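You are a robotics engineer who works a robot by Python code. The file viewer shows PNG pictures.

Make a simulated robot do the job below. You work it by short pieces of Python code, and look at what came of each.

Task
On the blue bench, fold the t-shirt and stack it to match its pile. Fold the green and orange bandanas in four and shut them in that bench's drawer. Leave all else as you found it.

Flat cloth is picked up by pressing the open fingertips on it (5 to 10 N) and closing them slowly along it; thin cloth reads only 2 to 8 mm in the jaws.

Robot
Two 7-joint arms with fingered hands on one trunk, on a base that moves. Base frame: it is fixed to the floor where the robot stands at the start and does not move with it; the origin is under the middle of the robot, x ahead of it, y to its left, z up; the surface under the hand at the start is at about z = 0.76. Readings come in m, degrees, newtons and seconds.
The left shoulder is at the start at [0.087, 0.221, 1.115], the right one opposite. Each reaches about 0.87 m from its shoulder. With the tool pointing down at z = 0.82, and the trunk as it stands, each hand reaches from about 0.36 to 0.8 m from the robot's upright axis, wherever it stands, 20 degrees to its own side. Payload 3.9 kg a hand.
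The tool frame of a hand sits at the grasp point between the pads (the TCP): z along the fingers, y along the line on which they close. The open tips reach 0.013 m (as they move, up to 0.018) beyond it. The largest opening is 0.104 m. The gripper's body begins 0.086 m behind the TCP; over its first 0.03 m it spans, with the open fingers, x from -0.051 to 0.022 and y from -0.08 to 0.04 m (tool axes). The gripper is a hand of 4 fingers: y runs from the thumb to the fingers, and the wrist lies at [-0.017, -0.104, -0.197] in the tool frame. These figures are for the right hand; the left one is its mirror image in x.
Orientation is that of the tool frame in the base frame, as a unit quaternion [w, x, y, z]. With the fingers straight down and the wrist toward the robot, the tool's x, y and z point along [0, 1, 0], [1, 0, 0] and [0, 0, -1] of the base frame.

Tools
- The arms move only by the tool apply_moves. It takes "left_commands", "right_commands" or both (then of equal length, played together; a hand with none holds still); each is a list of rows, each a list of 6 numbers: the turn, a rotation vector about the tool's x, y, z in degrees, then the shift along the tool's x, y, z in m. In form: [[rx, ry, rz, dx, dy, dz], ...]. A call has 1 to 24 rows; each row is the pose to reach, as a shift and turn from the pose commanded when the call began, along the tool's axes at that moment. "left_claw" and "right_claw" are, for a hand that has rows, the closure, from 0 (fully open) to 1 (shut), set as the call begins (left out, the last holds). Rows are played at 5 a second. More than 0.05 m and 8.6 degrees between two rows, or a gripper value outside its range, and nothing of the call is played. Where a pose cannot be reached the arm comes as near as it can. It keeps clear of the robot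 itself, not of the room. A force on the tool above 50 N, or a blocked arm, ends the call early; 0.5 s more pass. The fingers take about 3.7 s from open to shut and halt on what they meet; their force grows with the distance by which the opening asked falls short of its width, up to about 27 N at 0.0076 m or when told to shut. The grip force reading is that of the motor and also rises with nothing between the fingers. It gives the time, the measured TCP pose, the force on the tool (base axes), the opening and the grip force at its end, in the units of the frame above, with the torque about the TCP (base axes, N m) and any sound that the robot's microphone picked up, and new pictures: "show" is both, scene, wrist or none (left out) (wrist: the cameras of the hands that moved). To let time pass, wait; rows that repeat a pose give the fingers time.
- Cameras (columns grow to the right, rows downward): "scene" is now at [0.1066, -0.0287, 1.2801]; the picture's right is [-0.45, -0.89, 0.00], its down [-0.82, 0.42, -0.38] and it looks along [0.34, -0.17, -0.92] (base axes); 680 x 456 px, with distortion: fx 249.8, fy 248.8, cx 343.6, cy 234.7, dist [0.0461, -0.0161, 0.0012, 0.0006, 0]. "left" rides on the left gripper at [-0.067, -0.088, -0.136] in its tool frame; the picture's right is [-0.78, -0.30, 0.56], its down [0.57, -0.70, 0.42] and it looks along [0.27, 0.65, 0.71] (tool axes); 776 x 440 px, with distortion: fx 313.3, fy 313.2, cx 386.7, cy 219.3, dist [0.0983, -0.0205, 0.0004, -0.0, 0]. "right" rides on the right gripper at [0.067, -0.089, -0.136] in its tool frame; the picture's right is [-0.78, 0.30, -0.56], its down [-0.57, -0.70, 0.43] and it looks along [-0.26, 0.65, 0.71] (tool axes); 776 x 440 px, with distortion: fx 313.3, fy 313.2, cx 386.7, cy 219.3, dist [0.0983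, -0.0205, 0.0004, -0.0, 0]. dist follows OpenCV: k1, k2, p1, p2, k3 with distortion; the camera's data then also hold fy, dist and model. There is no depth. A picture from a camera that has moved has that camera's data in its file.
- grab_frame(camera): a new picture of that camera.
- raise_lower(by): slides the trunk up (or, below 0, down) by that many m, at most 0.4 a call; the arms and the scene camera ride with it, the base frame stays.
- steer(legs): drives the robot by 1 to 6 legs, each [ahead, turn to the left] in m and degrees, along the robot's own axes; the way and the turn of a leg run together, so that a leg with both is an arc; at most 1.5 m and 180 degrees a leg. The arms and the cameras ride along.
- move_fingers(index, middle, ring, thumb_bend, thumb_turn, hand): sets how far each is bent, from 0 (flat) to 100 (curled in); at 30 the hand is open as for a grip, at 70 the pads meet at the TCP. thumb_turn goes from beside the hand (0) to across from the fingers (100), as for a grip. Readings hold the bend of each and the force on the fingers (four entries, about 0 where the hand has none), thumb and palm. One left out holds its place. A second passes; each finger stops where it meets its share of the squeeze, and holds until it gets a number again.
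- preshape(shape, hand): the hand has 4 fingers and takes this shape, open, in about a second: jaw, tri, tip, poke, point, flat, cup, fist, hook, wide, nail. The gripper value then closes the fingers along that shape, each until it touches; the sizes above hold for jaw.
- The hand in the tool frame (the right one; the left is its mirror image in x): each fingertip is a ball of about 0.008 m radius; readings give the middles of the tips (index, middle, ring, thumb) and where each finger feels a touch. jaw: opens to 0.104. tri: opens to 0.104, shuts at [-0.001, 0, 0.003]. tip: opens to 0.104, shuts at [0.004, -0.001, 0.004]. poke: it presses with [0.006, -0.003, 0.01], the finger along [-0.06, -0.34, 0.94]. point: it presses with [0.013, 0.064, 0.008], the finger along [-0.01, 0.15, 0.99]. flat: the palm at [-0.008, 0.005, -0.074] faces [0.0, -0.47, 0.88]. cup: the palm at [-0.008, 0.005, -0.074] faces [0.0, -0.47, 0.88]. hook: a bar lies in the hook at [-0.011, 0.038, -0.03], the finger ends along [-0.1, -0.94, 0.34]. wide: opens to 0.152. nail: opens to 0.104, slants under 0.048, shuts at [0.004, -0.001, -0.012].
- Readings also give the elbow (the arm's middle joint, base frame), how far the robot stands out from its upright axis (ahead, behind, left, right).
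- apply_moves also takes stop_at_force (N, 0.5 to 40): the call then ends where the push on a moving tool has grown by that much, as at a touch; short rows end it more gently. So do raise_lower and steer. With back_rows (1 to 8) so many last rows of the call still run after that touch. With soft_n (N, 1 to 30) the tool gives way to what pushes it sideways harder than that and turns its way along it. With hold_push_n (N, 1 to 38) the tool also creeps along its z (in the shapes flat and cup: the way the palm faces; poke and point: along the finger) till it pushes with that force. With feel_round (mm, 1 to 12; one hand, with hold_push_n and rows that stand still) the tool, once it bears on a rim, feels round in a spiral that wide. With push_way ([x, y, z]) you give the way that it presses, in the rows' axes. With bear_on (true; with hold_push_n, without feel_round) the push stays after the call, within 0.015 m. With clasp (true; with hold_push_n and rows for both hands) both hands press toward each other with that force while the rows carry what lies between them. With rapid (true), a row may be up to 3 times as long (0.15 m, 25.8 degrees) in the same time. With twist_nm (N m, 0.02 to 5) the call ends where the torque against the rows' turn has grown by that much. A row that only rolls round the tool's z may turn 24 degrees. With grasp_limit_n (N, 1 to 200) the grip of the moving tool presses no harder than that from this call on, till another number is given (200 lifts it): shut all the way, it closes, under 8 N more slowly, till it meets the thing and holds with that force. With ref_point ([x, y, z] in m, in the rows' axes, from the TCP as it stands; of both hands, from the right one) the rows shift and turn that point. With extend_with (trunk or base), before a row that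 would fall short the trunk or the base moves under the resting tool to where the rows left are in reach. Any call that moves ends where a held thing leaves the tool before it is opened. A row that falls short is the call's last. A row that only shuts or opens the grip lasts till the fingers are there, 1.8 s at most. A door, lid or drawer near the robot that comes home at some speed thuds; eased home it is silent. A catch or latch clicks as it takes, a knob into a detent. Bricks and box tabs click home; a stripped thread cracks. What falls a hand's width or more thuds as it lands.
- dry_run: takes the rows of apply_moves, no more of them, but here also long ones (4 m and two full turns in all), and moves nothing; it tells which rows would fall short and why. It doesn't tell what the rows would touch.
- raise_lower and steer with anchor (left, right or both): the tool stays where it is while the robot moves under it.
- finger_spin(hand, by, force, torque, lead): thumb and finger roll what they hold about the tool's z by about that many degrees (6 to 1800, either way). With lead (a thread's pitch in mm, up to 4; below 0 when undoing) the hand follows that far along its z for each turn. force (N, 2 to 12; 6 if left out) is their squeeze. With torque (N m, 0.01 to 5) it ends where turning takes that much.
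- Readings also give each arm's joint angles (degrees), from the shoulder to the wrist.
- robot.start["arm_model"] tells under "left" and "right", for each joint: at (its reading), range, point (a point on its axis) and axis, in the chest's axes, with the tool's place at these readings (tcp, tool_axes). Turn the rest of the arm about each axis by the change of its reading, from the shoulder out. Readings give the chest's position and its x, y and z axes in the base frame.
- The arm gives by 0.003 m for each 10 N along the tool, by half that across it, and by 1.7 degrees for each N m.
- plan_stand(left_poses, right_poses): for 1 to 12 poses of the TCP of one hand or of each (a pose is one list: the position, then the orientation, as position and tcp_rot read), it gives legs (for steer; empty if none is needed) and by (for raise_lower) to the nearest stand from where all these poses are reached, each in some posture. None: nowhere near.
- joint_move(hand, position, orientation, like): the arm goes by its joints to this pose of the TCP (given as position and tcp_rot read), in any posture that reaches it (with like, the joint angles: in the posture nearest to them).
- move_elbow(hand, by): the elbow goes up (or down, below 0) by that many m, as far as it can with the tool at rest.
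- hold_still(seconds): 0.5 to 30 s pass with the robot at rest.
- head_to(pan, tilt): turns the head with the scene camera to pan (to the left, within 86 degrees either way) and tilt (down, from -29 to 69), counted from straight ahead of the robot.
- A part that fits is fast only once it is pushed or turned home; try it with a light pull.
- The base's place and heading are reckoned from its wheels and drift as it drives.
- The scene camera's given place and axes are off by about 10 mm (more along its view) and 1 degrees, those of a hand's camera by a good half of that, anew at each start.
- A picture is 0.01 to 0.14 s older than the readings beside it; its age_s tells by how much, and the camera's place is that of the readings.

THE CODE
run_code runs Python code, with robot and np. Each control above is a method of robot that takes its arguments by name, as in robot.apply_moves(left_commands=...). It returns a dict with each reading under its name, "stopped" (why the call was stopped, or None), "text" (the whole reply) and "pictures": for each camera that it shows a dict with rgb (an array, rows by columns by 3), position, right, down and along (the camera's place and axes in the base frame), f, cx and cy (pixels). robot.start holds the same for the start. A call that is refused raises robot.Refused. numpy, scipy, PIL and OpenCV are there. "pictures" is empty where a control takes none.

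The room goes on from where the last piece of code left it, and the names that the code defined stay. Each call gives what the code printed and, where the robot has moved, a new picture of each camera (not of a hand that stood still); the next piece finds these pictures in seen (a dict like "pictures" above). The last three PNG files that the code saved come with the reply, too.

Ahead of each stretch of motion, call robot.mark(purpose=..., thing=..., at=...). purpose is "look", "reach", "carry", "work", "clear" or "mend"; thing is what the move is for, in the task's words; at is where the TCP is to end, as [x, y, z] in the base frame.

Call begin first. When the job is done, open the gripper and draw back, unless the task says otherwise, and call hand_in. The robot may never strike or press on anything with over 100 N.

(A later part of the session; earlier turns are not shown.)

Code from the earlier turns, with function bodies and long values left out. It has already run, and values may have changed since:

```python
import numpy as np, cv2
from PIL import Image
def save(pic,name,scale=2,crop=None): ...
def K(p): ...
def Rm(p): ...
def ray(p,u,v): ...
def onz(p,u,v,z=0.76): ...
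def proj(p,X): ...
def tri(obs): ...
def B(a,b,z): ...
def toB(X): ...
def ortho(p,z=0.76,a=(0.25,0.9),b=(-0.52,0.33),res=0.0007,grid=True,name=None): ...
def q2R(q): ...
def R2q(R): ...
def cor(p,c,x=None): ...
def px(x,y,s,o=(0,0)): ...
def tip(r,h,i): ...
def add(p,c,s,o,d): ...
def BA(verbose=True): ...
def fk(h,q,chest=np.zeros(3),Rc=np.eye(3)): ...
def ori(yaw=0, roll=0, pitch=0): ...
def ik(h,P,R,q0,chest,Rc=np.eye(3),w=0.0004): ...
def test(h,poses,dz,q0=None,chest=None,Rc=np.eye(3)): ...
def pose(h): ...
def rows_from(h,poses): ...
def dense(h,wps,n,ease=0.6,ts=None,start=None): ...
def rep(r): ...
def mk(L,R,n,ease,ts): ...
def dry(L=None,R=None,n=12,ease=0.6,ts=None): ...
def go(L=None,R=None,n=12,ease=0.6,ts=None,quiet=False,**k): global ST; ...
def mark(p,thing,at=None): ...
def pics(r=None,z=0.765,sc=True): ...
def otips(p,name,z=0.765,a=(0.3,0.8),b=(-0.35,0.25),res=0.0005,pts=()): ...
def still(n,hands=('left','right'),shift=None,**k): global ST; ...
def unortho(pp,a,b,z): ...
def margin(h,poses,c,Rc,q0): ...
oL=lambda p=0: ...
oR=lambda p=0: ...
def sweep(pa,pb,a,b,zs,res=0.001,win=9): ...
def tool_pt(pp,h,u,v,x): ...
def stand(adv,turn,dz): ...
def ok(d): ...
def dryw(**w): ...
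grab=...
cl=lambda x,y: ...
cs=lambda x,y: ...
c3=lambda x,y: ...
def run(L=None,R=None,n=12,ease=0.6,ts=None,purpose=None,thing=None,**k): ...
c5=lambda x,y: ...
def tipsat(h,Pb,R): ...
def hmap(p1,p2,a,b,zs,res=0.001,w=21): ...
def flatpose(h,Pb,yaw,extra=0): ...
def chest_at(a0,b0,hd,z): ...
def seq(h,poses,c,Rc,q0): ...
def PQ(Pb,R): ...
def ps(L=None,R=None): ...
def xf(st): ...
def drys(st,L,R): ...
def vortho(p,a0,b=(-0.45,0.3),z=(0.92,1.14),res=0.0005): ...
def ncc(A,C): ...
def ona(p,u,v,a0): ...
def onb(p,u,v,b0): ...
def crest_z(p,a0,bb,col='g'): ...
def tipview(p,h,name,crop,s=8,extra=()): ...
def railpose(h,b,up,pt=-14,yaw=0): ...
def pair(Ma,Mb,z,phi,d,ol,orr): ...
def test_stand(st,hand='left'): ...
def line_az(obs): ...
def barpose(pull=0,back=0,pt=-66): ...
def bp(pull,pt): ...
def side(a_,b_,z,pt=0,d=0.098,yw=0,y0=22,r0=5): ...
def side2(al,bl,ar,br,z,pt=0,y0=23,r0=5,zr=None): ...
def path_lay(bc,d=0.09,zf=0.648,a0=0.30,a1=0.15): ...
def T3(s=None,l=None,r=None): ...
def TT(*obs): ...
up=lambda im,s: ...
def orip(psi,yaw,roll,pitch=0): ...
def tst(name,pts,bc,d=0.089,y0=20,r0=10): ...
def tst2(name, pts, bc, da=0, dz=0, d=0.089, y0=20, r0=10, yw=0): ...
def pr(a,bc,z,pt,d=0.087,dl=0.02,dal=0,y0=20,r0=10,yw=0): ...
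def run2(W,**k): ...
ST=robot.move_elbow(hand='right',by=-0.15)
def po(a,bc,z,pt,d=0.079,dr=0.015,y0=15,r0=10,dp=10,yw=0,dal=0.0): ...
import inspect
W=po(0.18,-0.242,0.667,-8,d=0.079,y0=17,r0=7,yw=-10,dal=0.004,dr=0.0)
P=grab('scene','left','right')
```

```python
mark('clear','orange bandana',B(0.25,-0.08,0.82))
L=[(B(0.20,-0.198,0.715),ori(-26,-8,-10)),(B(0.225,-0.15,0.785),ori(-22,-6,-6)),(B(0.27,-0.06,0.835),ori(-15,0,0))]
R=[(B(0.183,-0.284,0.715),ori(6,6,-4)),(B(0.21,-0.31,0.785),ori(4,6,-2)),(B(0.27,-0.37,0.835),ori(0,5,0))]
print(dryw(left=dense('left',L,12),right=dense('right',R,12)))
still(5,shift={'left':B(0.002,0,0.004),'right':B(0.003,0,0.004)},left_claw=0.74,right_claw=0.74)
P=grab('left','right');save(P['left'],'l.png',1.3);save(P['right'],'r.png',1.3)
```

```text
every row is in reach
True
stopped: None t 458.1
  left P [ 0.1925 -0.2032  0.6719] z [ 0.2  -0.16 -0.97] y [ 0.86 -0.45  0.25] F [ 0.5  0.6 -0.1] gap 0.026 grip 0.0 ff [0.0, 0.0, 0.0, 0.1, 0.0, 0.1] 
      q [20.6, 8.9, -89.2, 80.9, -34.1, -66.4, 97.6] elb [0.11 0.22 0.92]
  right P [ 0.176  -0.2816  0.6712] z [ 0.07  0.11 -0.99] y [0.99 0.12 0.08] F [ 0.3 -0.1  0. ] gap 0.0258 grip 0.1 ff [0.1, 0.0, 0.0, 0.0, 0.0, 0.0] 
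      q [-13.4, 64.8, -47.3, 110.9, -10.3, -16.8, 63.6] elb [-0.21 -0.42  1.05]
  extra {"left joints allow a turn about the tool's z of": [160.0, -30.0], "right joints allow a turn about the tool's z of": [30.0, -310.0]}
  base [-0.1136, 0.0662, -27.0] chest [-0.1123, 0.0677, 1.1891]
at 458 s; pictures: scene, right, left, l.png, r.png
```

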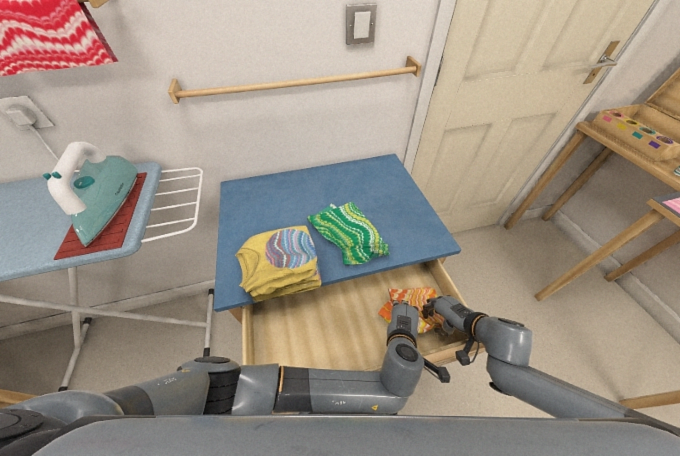

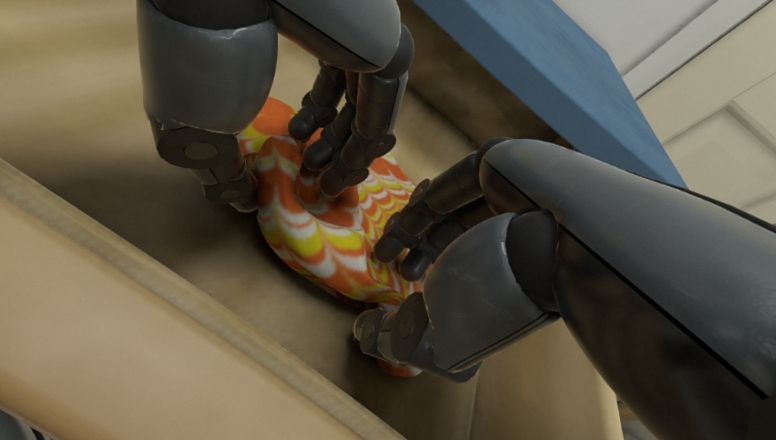

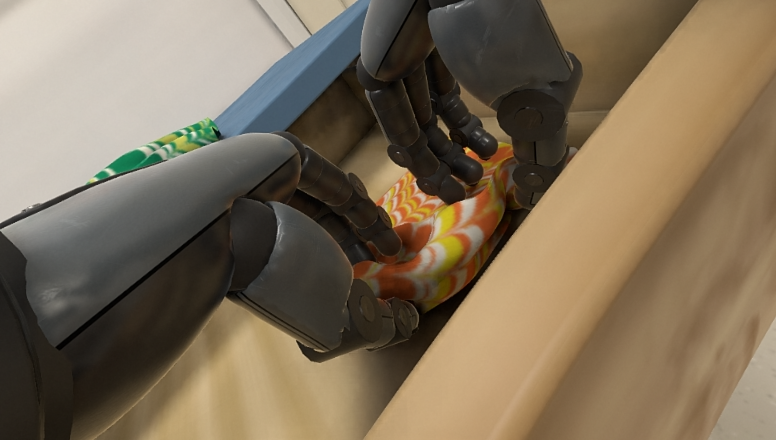

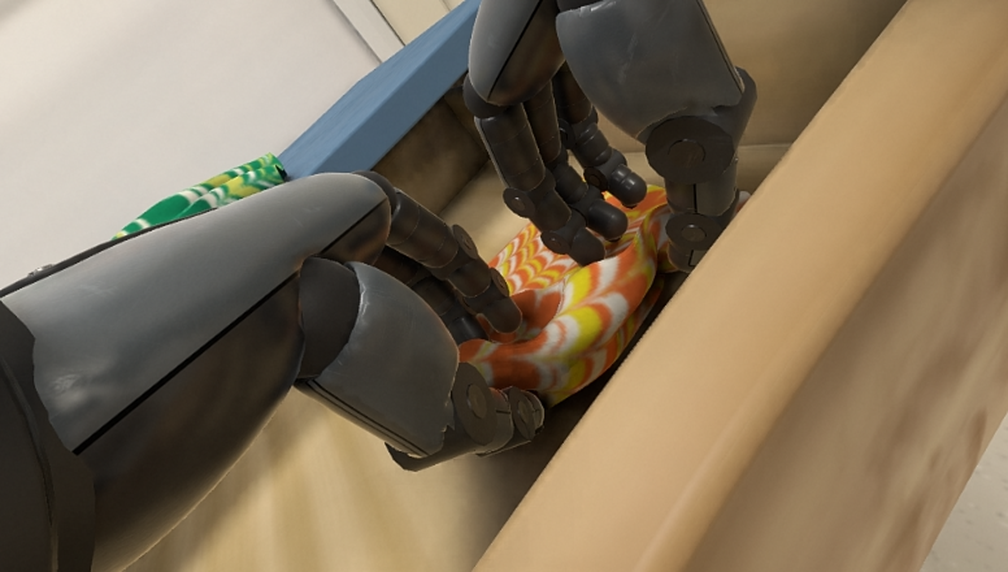

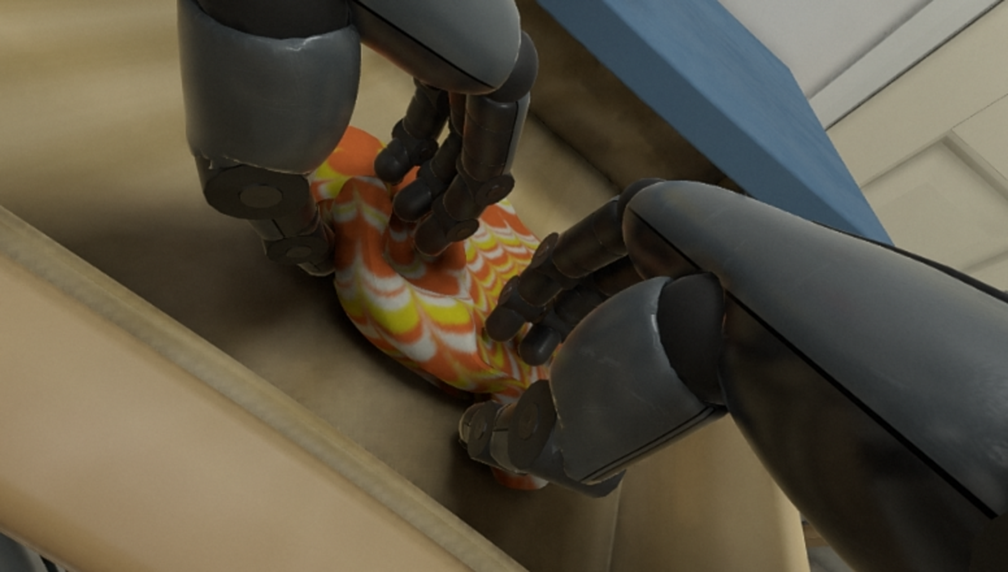

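```python
run(L,R,n=12,purpose='clear',thing='orange bandana')
P=grab('scene','left','right')
ortho(P['scene'],0.655,(0.05,0.4),(-0.42,-0.05),0.0004,name='o.png')
ortho(P['scene'],0.765,(0.3,0.7),(-0.33,0.07),0.0004,name='g.png')
```

```text
stopped: None t 461.0
  left P [ 0.27   -0.0593  0.8351] z [ 0.  0. -1.] y [ 0.97 -0.26  0.  ] F [-0.1  0.4 -0.3] gap 0.0258 grip 0.0 ff [0.1, 0.0, 0.1, 0.0, 0.0, 0.1] 
      q [17.8, 28.0, -65.6, 125.6, -8.3, -94.9, 72.8] elb [0.13 0.32 0.94]
  right P [ 0.2698 -0.3701  0.8348] z [ 0.01  0.09 -1.  ] y [1.   0.   0.01] F [ 0.1 -0.2  0.2] gap 0.026 grip 0.0 ff [0.0, 0.0, 0.1, 0.0, 0.0, 0.0] 
      q [17.4, 92.6, -53.5, 125.1, 38.1, -26.5, 54.9] elb [-0.14 -0.48  1.19]
  extra {"left joints allow a turn about the tool's z of": [280.0, -40.0], "right joints allow a turn about the tool's z of": [130.0, -10.0]}
  base [-0.1136, 0.0662, -27.0] chest [-0.1121, 0.0678, 1.1888]
at 461 s; pictures: scene, right, left, o.png, g.png
```

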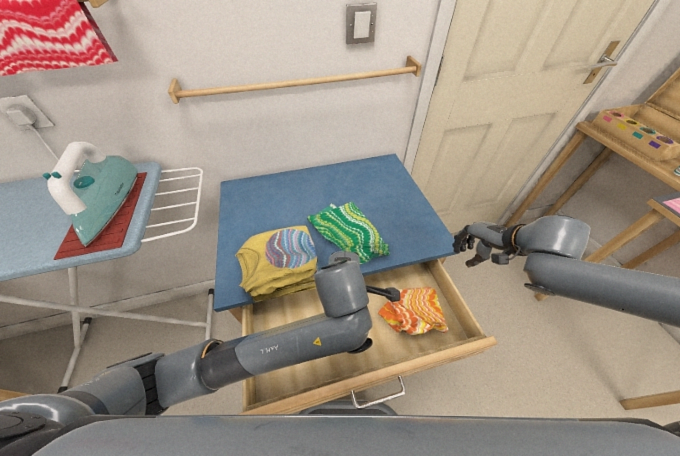

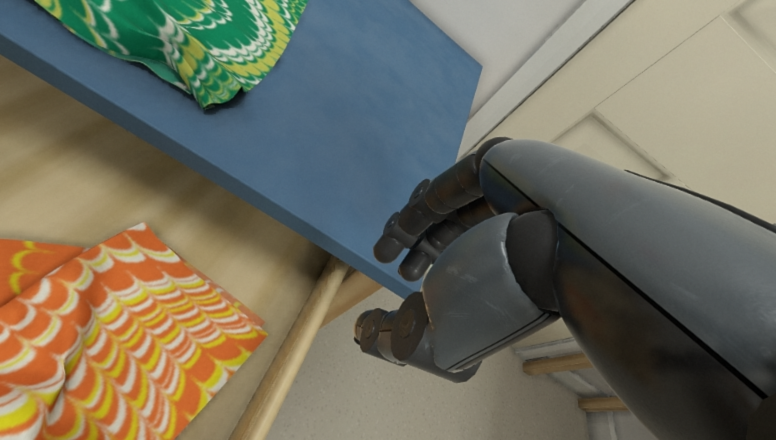

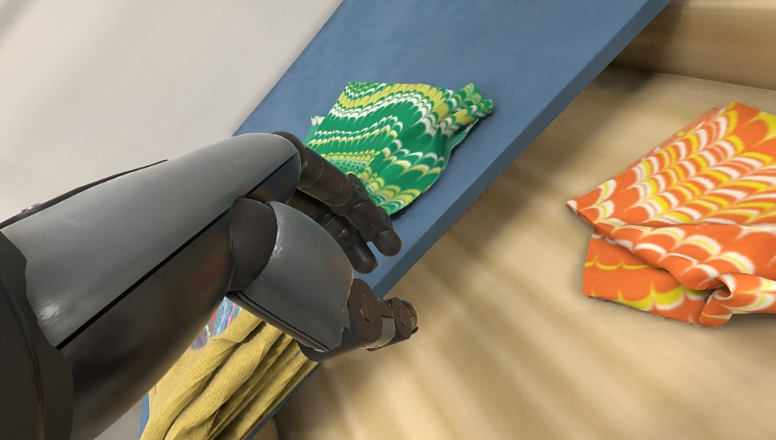

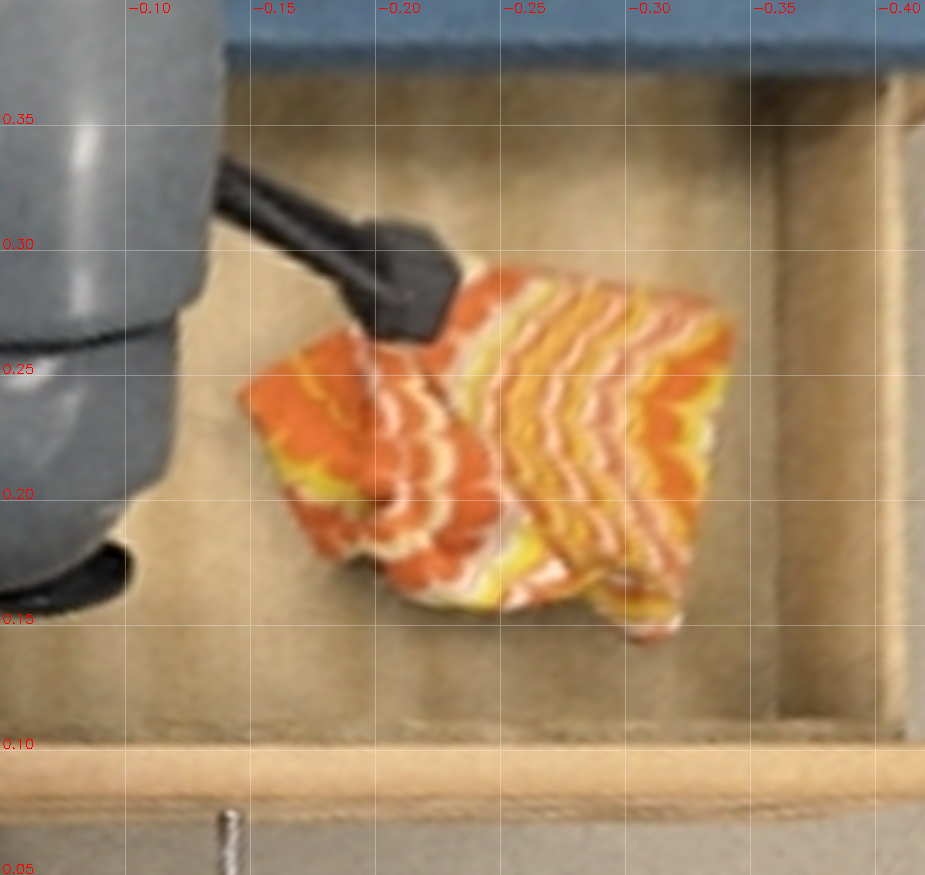

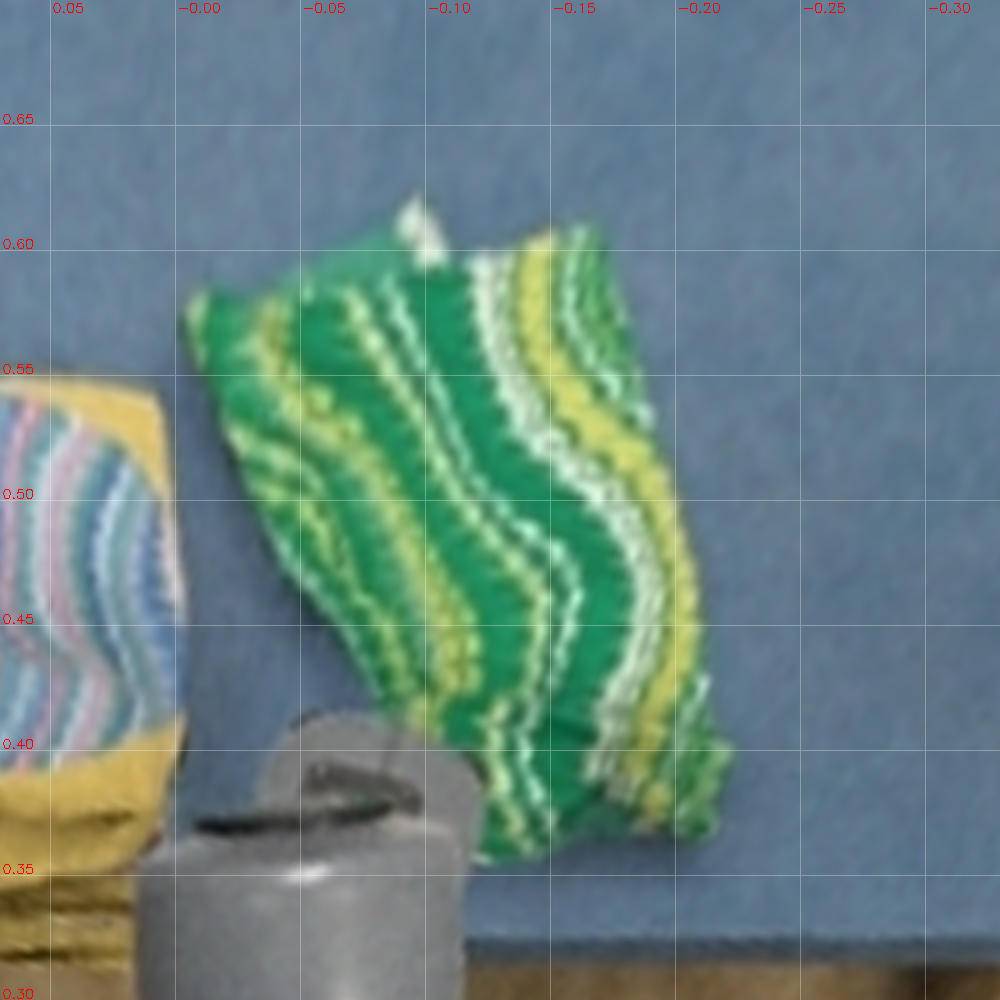

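```python
PO=P
save(P['left'],'l.png',4,(540,80,776,350));save(P['right'],'r.png',3.5,(0,200,300,440))
a=ortho(P['left'],0.655,(0.1,0.35),(-0.38,-0.1),0.0004);b=ortho(P['right'],0.655,(0.1,0.35),(-0.38,-0.1),0.0004)
Image.fromarray(np.hstack([a,b])).save('o.png')
```

```text
at 461 s; pictures: l.png, r.png, o.png
```

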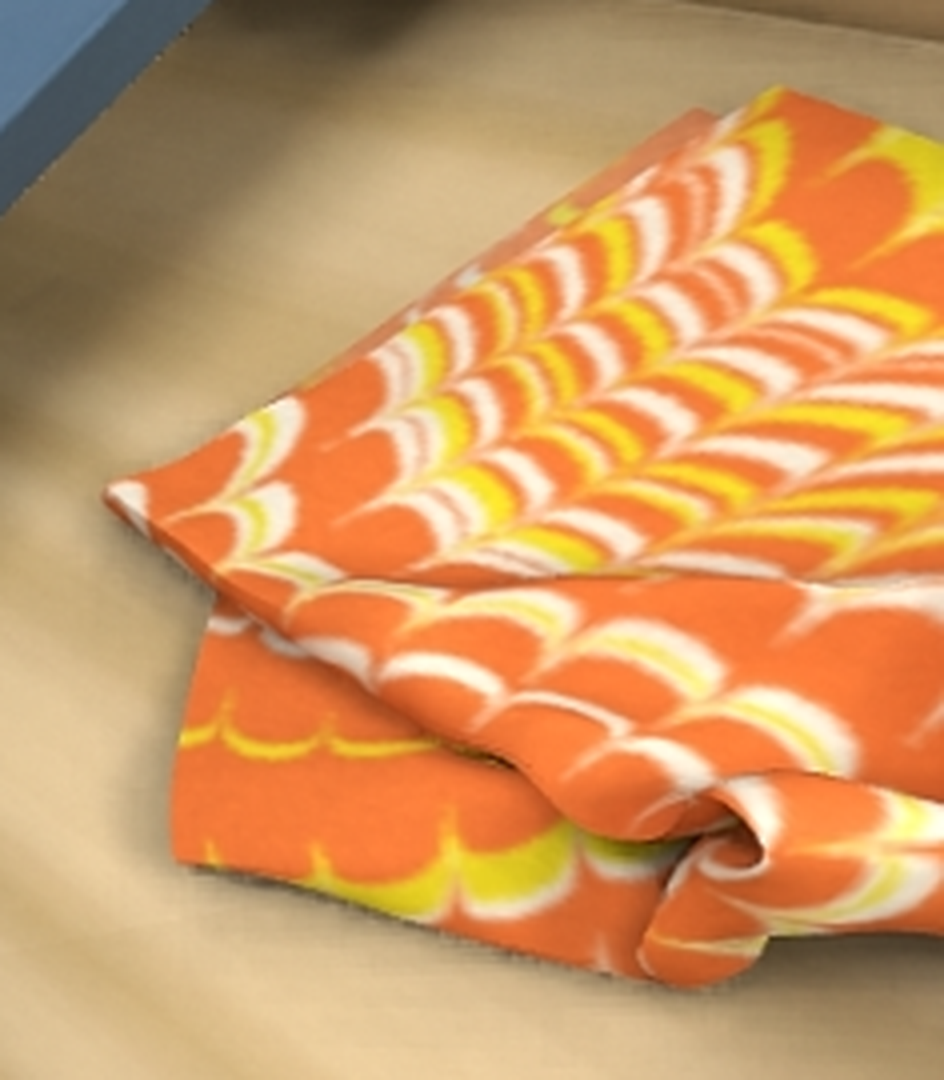

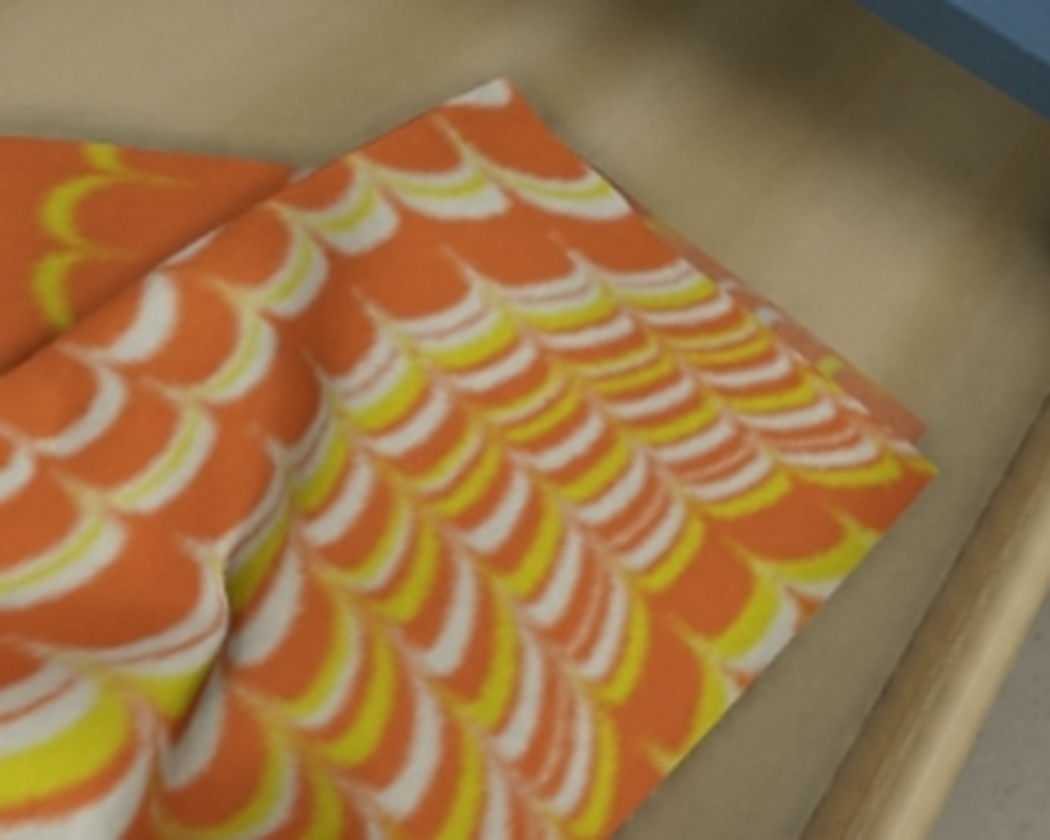

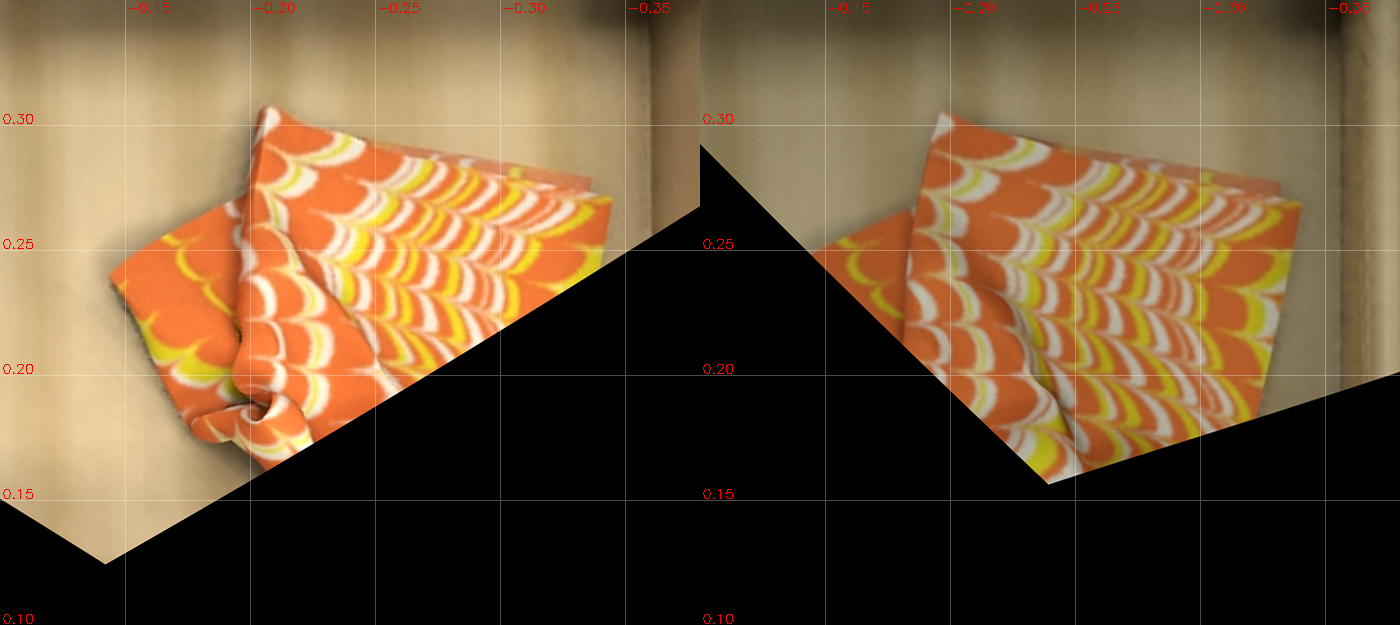

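```python
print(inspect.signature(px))
pl=lambda x,y:(PO['left'],540+x/4,80+y/4)
prr=lambda x,y:(PO['right'],x/3.5,200+y/3.5)
print('top L hem',TT(pl(108,495),prr(508,80)))
print('top R hem',TT(pl(778,88),prr(938,468)))
print('inner R hem',TT(pl(700,108),prr(925,432)))
print('cross',TT(pl(215,595),prr(295,168)))
save(PO['scene'],'s.png',10,(370,278,460,345))
for n,p in dict(botcorner=pl(175,860),curl=pl(745,840),bulge=pl(700,960),roll=pl(880,860)).items():
    print(n,[toB(onz(*p,z)).round(3) for z in (0.648,0.66,0.675,0.69)])
print(toB(PO['left']['position']),toB(PO['scene']['position']))
```

```text
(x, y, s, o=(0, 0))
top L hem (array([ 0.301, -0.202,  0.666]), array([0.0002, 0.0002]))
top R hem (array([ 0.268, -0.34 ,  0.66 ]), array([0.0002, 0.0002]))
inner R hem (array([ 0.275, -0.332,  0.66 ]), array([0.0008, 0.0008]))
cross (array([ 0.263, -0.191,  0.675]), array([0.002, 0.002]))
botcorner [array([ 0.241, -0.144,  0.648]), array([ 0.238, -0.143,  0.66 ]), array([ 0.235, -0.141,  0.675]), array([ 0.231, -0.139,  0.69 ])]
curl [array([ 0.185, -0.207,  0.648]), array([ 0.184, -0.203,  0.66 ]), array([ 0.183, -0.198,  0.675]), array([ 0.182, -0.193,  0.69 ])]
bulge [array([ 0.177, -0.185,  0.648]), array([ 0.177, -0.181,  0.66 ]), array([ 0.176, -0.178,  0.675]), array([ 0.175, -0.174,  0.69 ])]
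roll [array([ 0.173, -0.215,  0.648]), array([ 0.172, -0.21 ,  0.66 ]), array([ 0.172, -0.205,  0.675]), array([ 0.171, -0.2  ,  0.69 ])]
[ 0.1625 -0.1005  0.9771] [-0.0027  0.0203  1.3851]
at 461 s; pictures: s.png
```

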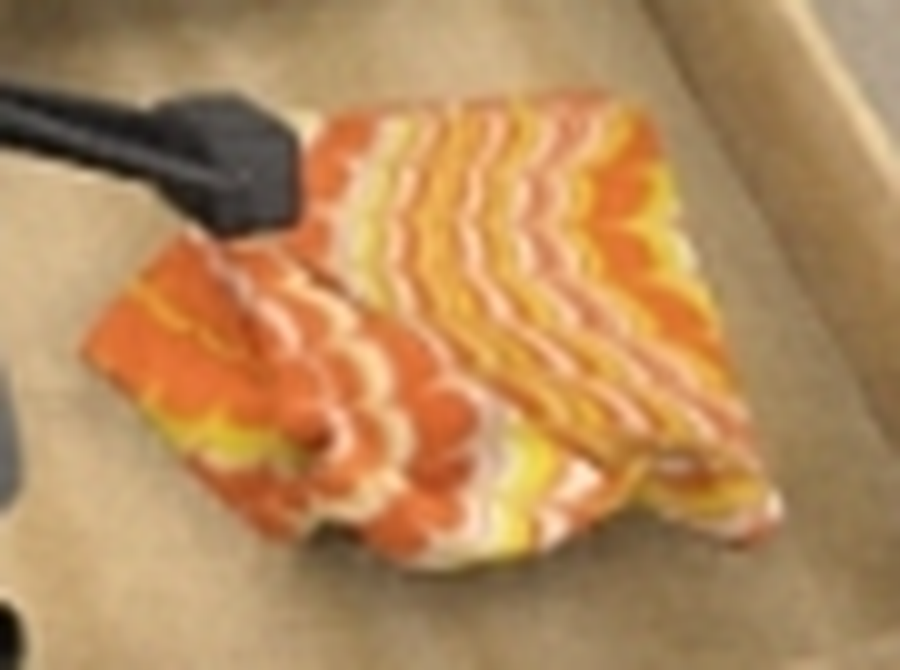

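```python
def env(h,P,R,gap=0.03):
    sx=1 if h=='right' else -1
    pts=[]
    yo=gap/2+0.016
    for s,(y0,y1),(x0,x1) in [(-0.012,(-yo,yo),(-0.04,0.018)),(0.02,(-yo-0.012,yo+0.02),(-0.047,0.022)),(0.05,(-0.06,yo+0.028),(-0.051,0.025)),(0.086,(-0.08,0.045),(-0.051,0.025)),(0.116,(-0.08,0.04),(-0.051,0.025))]:
        for y in np.linspace(y0,y1,4):
            for x in (x0,(x0+x1)/2,x1):
                pts.append([sx*x,y,-s])
    pts=np.array(pts).reshape(5,-1,3)
    pts=np.concatenate([pts[i]*(1-t)+pts[i+1]*t for i in range(4) for t in (0,.33,.67,1)])
    return np.array([toB(P+R@p) for p in pts])
def boxd(X,lo,hi):
    d=np.maximum(np.maximum(np.array(lo)-X,X-np.array(hi)),0);return np.linalg.norm(d,axis=1).min()
OBS=dict(edge=([0.325,-0.43,0.7335],[0.85,0.28,0.7615]),front=([0.067,-0.38,0.6],[0.104,0.23,0.726]),rwall=([0.067,-0.378,0.6],[0.5,-0.36,0.72]),pile=([0.322,0,0.76],[0.5,0.21,0.835]))
def clr(h,poses,gap=0.03):
    return {k:round(min(boxd(env(h,P,R,gap),*v) for P,R in poses),3) for k,v in OBS.items()}
La=[(B(0.25,-0.16,0.785),ori(-62,-6,-18)),(B(0.272,-0.202,0.715),ori(-86,-8,-25)),(B(0.286,-0.207,0.685),ori(-90,-8,-25))]
D=dense('left',La,14);print(clr('left',D));dryw(left=D)
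Lb=La+[(B(0.288,-0.207,0.667),ori(-90,-8,-25)),(B(0.265,-0.185,0.715),ori(-80,-8,-20)),(B(0.225,-0.168,0.71),ori(-65,-8,-12)),(B(0.232,-0.164,0.675),ori(-60,-8,-10))]
D=dense('left',Lb,24);print(clr('left',D));dryw(left=D)
```

```text
{'edge': np.float64(0.008), 'front': np.float64(0.115), 'rwall': np.float64(0.102), 'pile': np.float64(0.038)}
every row is in reach
{'edge': np.float64(0.008), 'front': np.float64(0.056), 'rwall': np.float64(0.102), 'pile': np.float64(0.037)}
every row is in reach
at 461 s; pictures: scene
```

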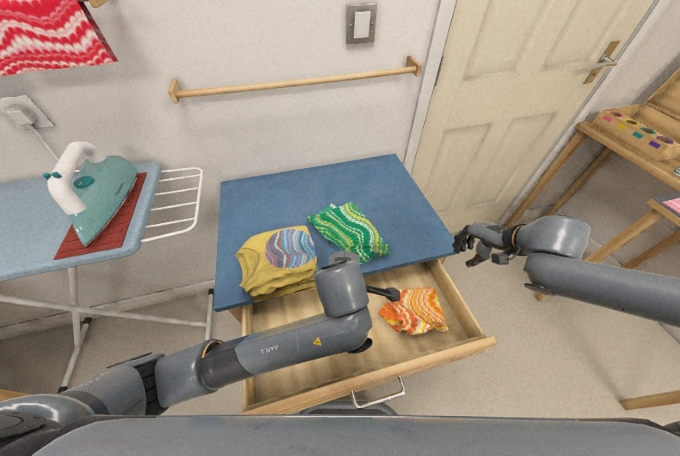

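```python
La=[(B(0.245,-0.16,0.785),ori(-62,-6,-18)),(B(0.268,-0.202,0.715),ori(-86,-8,-25)),(B(0.286,-0.207,0.685),ori(-90,-8,-25))]
print(clr('left',dense('left',La,16)))
run(La,None,n=16,purpose='mend',thing='orange bandana',left_claw=0.69)
P=grab('scene','left','right')
save(P['left'],'l.png',1.6);save(P['right'],'r.png',3,(0,130,330,440))
otips(P['right'],'o.png',0.664,(0.12,0.35),(-0.36,-0.1),0.0003)
```

```text
{'edge': np.float64(0.008), 'front': np.float64(0.111), 'rwall': np.float64(0.102), 'pile': np.float64(0.037)}
stopped: None t 464.6
  left P [ 0.2861 -0.2072  0.6851] z [ 0.42 -0.14 -0.9 ] y [-0.06 -0.99  0.13] F [0.6 1.2 0.6] gap 0.0288 grip 0.1 ff [0.0, 0.0, 0.0, 0.0, 0.1, 0.0] 
      q [42.4, 22.6, -93.0, 83.6, -12.0, -28.5, 41.4] elb [0.22 0.24 0.99]
  right P [ 0.2695 -0.3699  0.8348] z [ 0.01  0.09 -1.  ] y [1.   0.   0.01] F [ 0.1 -0.1  0.2] gap 0.026 grip 0.1 ff [0.0, 0.1, 0.0, 0.0, 0.0, 0.0] 
      q [17.3, 92.6, -53.5, 125.1, 37.9, -26.5, 55.1] elb [-0.14 -0.48  1.19]
  extra {"left joints allow a turn about the tool's z of": [60.0, -80.0]}
  base [-0.1136, 0.0662, -27.0] chest [-0.1123, 0.0678, 1.189]
at 465 s; pictures: scene, left, l.png, r.png, o.png
```

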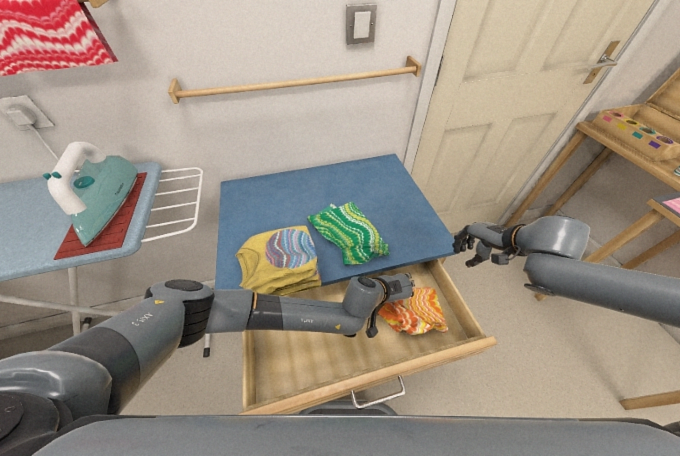

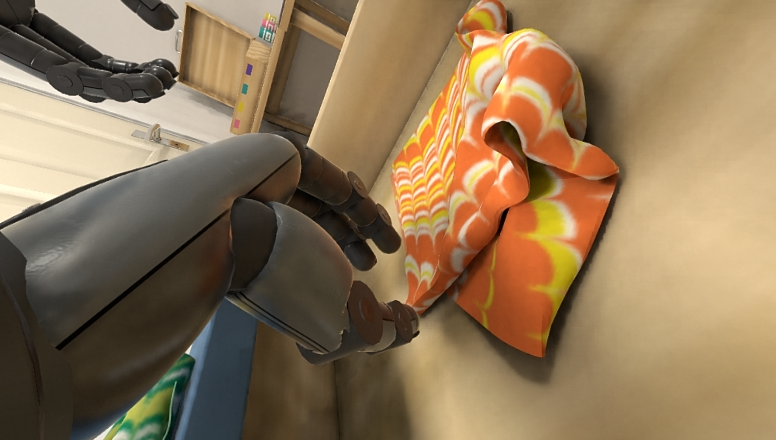

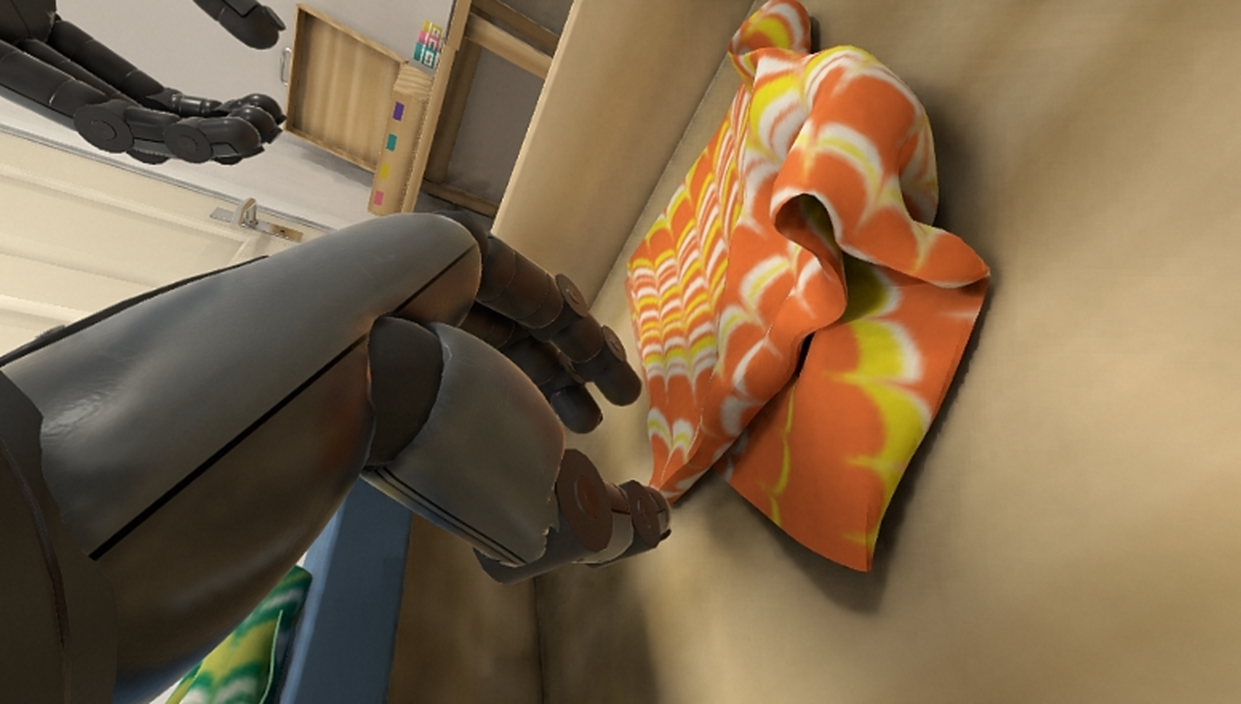

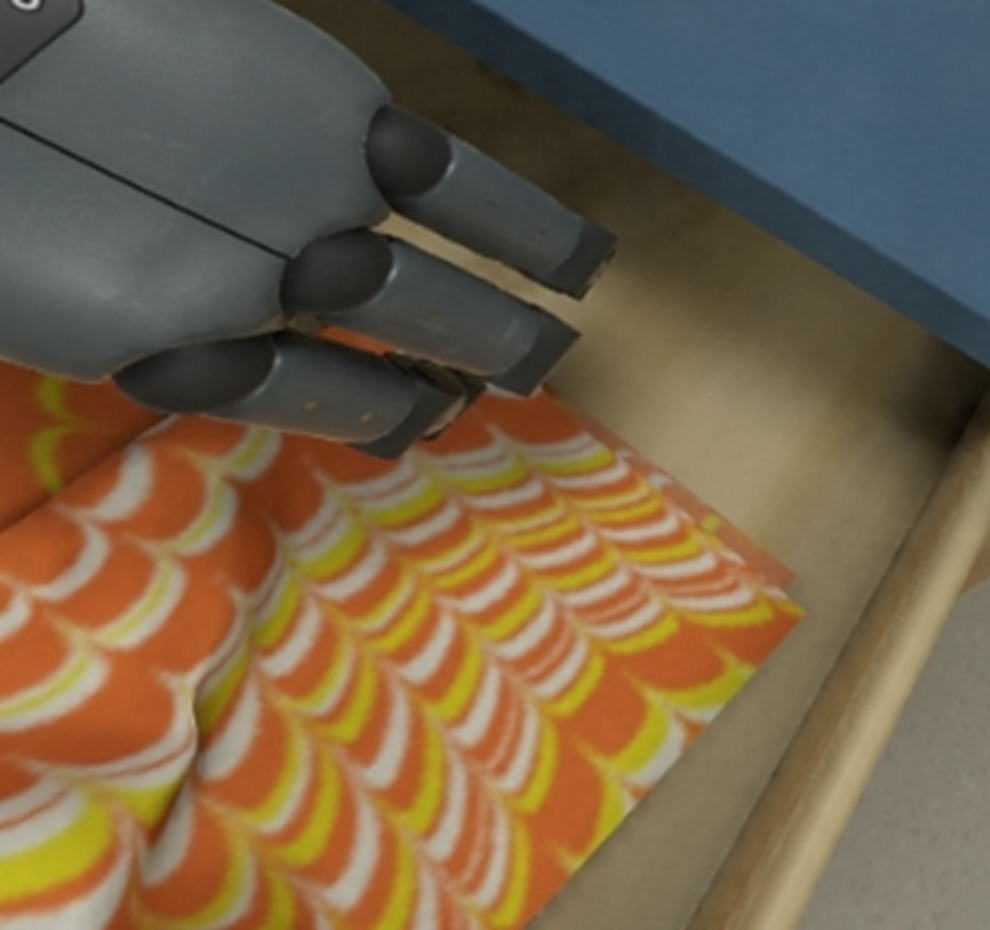

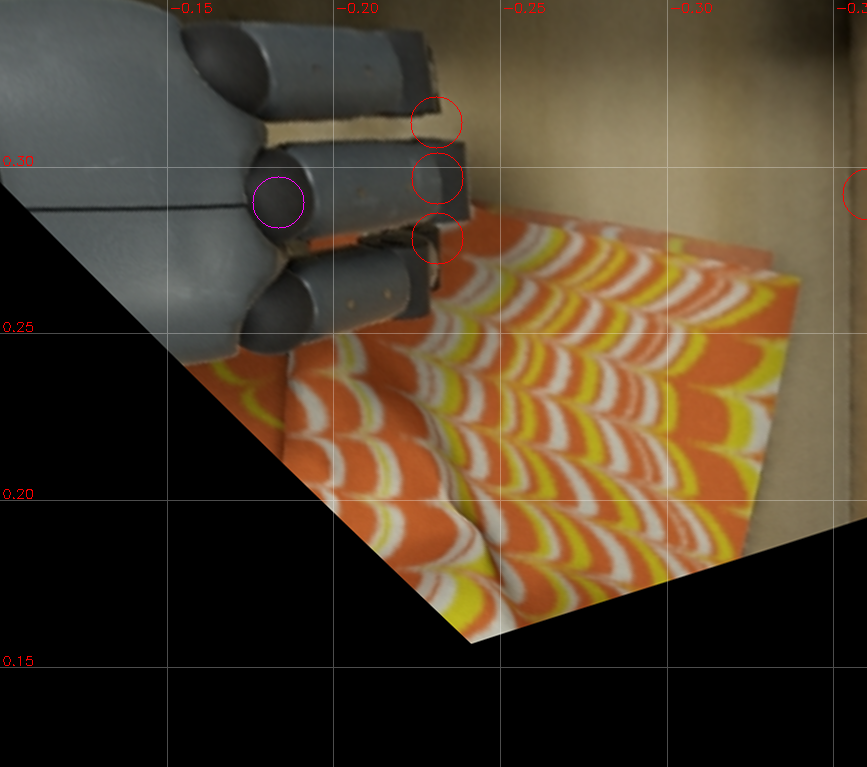

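```python
P1=P
save(P['left'],'l.png',4,(370,0,640,380))
c=lambda x,y:(P1['left'],x/1.6,y/1.6)
print('bot corner',TT(pl(175,860),c(868,572)))
print('top corner',TT(pl(108,495),c(668,508)))
print('turn',TT(pl(650,975),c(989,272)))
print('looptop',TT(pl(765,850),c(775,205)))
for i in range(4): print(toB(tip(ST,'left',i)).round(3))
```

```text
bot corner (array([ 0.241, -0.141,  0.656]), array([0.0027, 0.0027]))
top corner (array([ 0.312, -0.207,  0.645]), array([0.0028, 0.0028]))
turn (array([ 0.179, -0.178,  0.646]), array([0.0008, 0.0008]))
looptop (array([ 0.183, -0.189,  0.7  ]), array([0.0037, 0.0037]))
[ 0.278 -0.231  0.681]
[ 0.296 -0.231  0.689]
[ 0.313 -0.231  0.702]
[ 0.289 -0.184  0.679]
at 465 s; pictures: l.png
```

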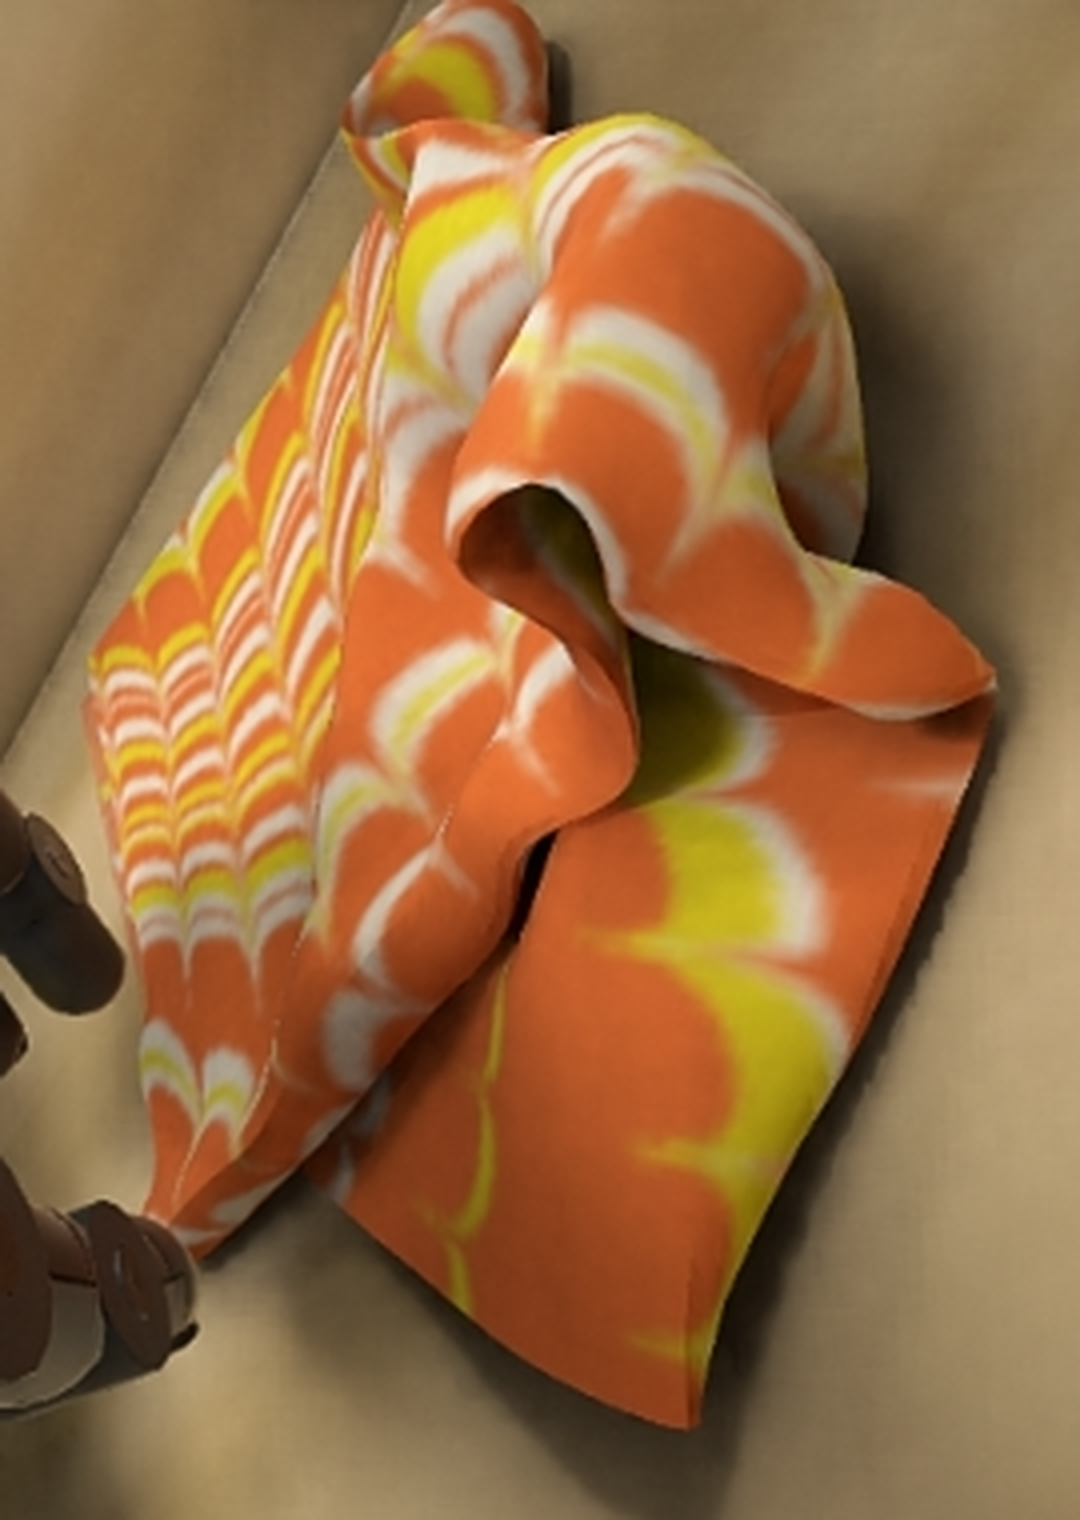

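```python
run([(B(0.290,-0.208,0.652),ori(-90,-8,-25))],None,n=6,ease=0,purpose='mend',thing='orange bandana',stop_at_force=3)
P=grab('left');save(P['left'],'l.png',3,(300,0,660,400))
```

```text
stopped: stopped in row 6 (left hand): the force on the tool changed by as much as was asked; the commanded pose now lies on the row's line, as far along as the tool got t 466.3
  left P [ 0.2887 -0.2074  0.6641] z [ 0.42 -0.14 -0.9 ] y [-0.06 -0.99  0.13] F [0.6 0.9 0.9] gap 0.0294 grip 0.1 ff [0.0, 0.0, 0.0, 0.1, 0.4, 0.1] 
      q [39.8, 20.4, -91.8, 78.2, -14.8, -25.4, 41.5] elb [0.21 0.24 0.98]
  right P [ 0.2694 -0.3697  0.8348] z [ 0.01  0.09 -1.  ] y [1.   0.   0.01] F [0.1 0.  0.2] gap 0.026 grip 0.2 ff [0.0, 0.0, 0.0, 0.0, 0.0, 0.0] 
      q [17.3, 92.6, -53.5, 125.1, 37.9, -26.5, 55.1] elb [-0.14 -0.48  1.19]
  extra {'left_touch': [None, None, None, [-0.0034, -0.0287, 0.013]], "left joints allow a turn about the tool's z of": [60.0, -70.0], 'stopped in row 6 (left hand)': "the force on the tool changed by as much as was asked; the commanded pose now lies on the row's line, as far along as the tool got"}
  base [-0.1136, 0.0662, -27.0] chest [-0.1124, 0.0679, 1.1889]
at 466 s; pictures: scene, left, l.png
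```

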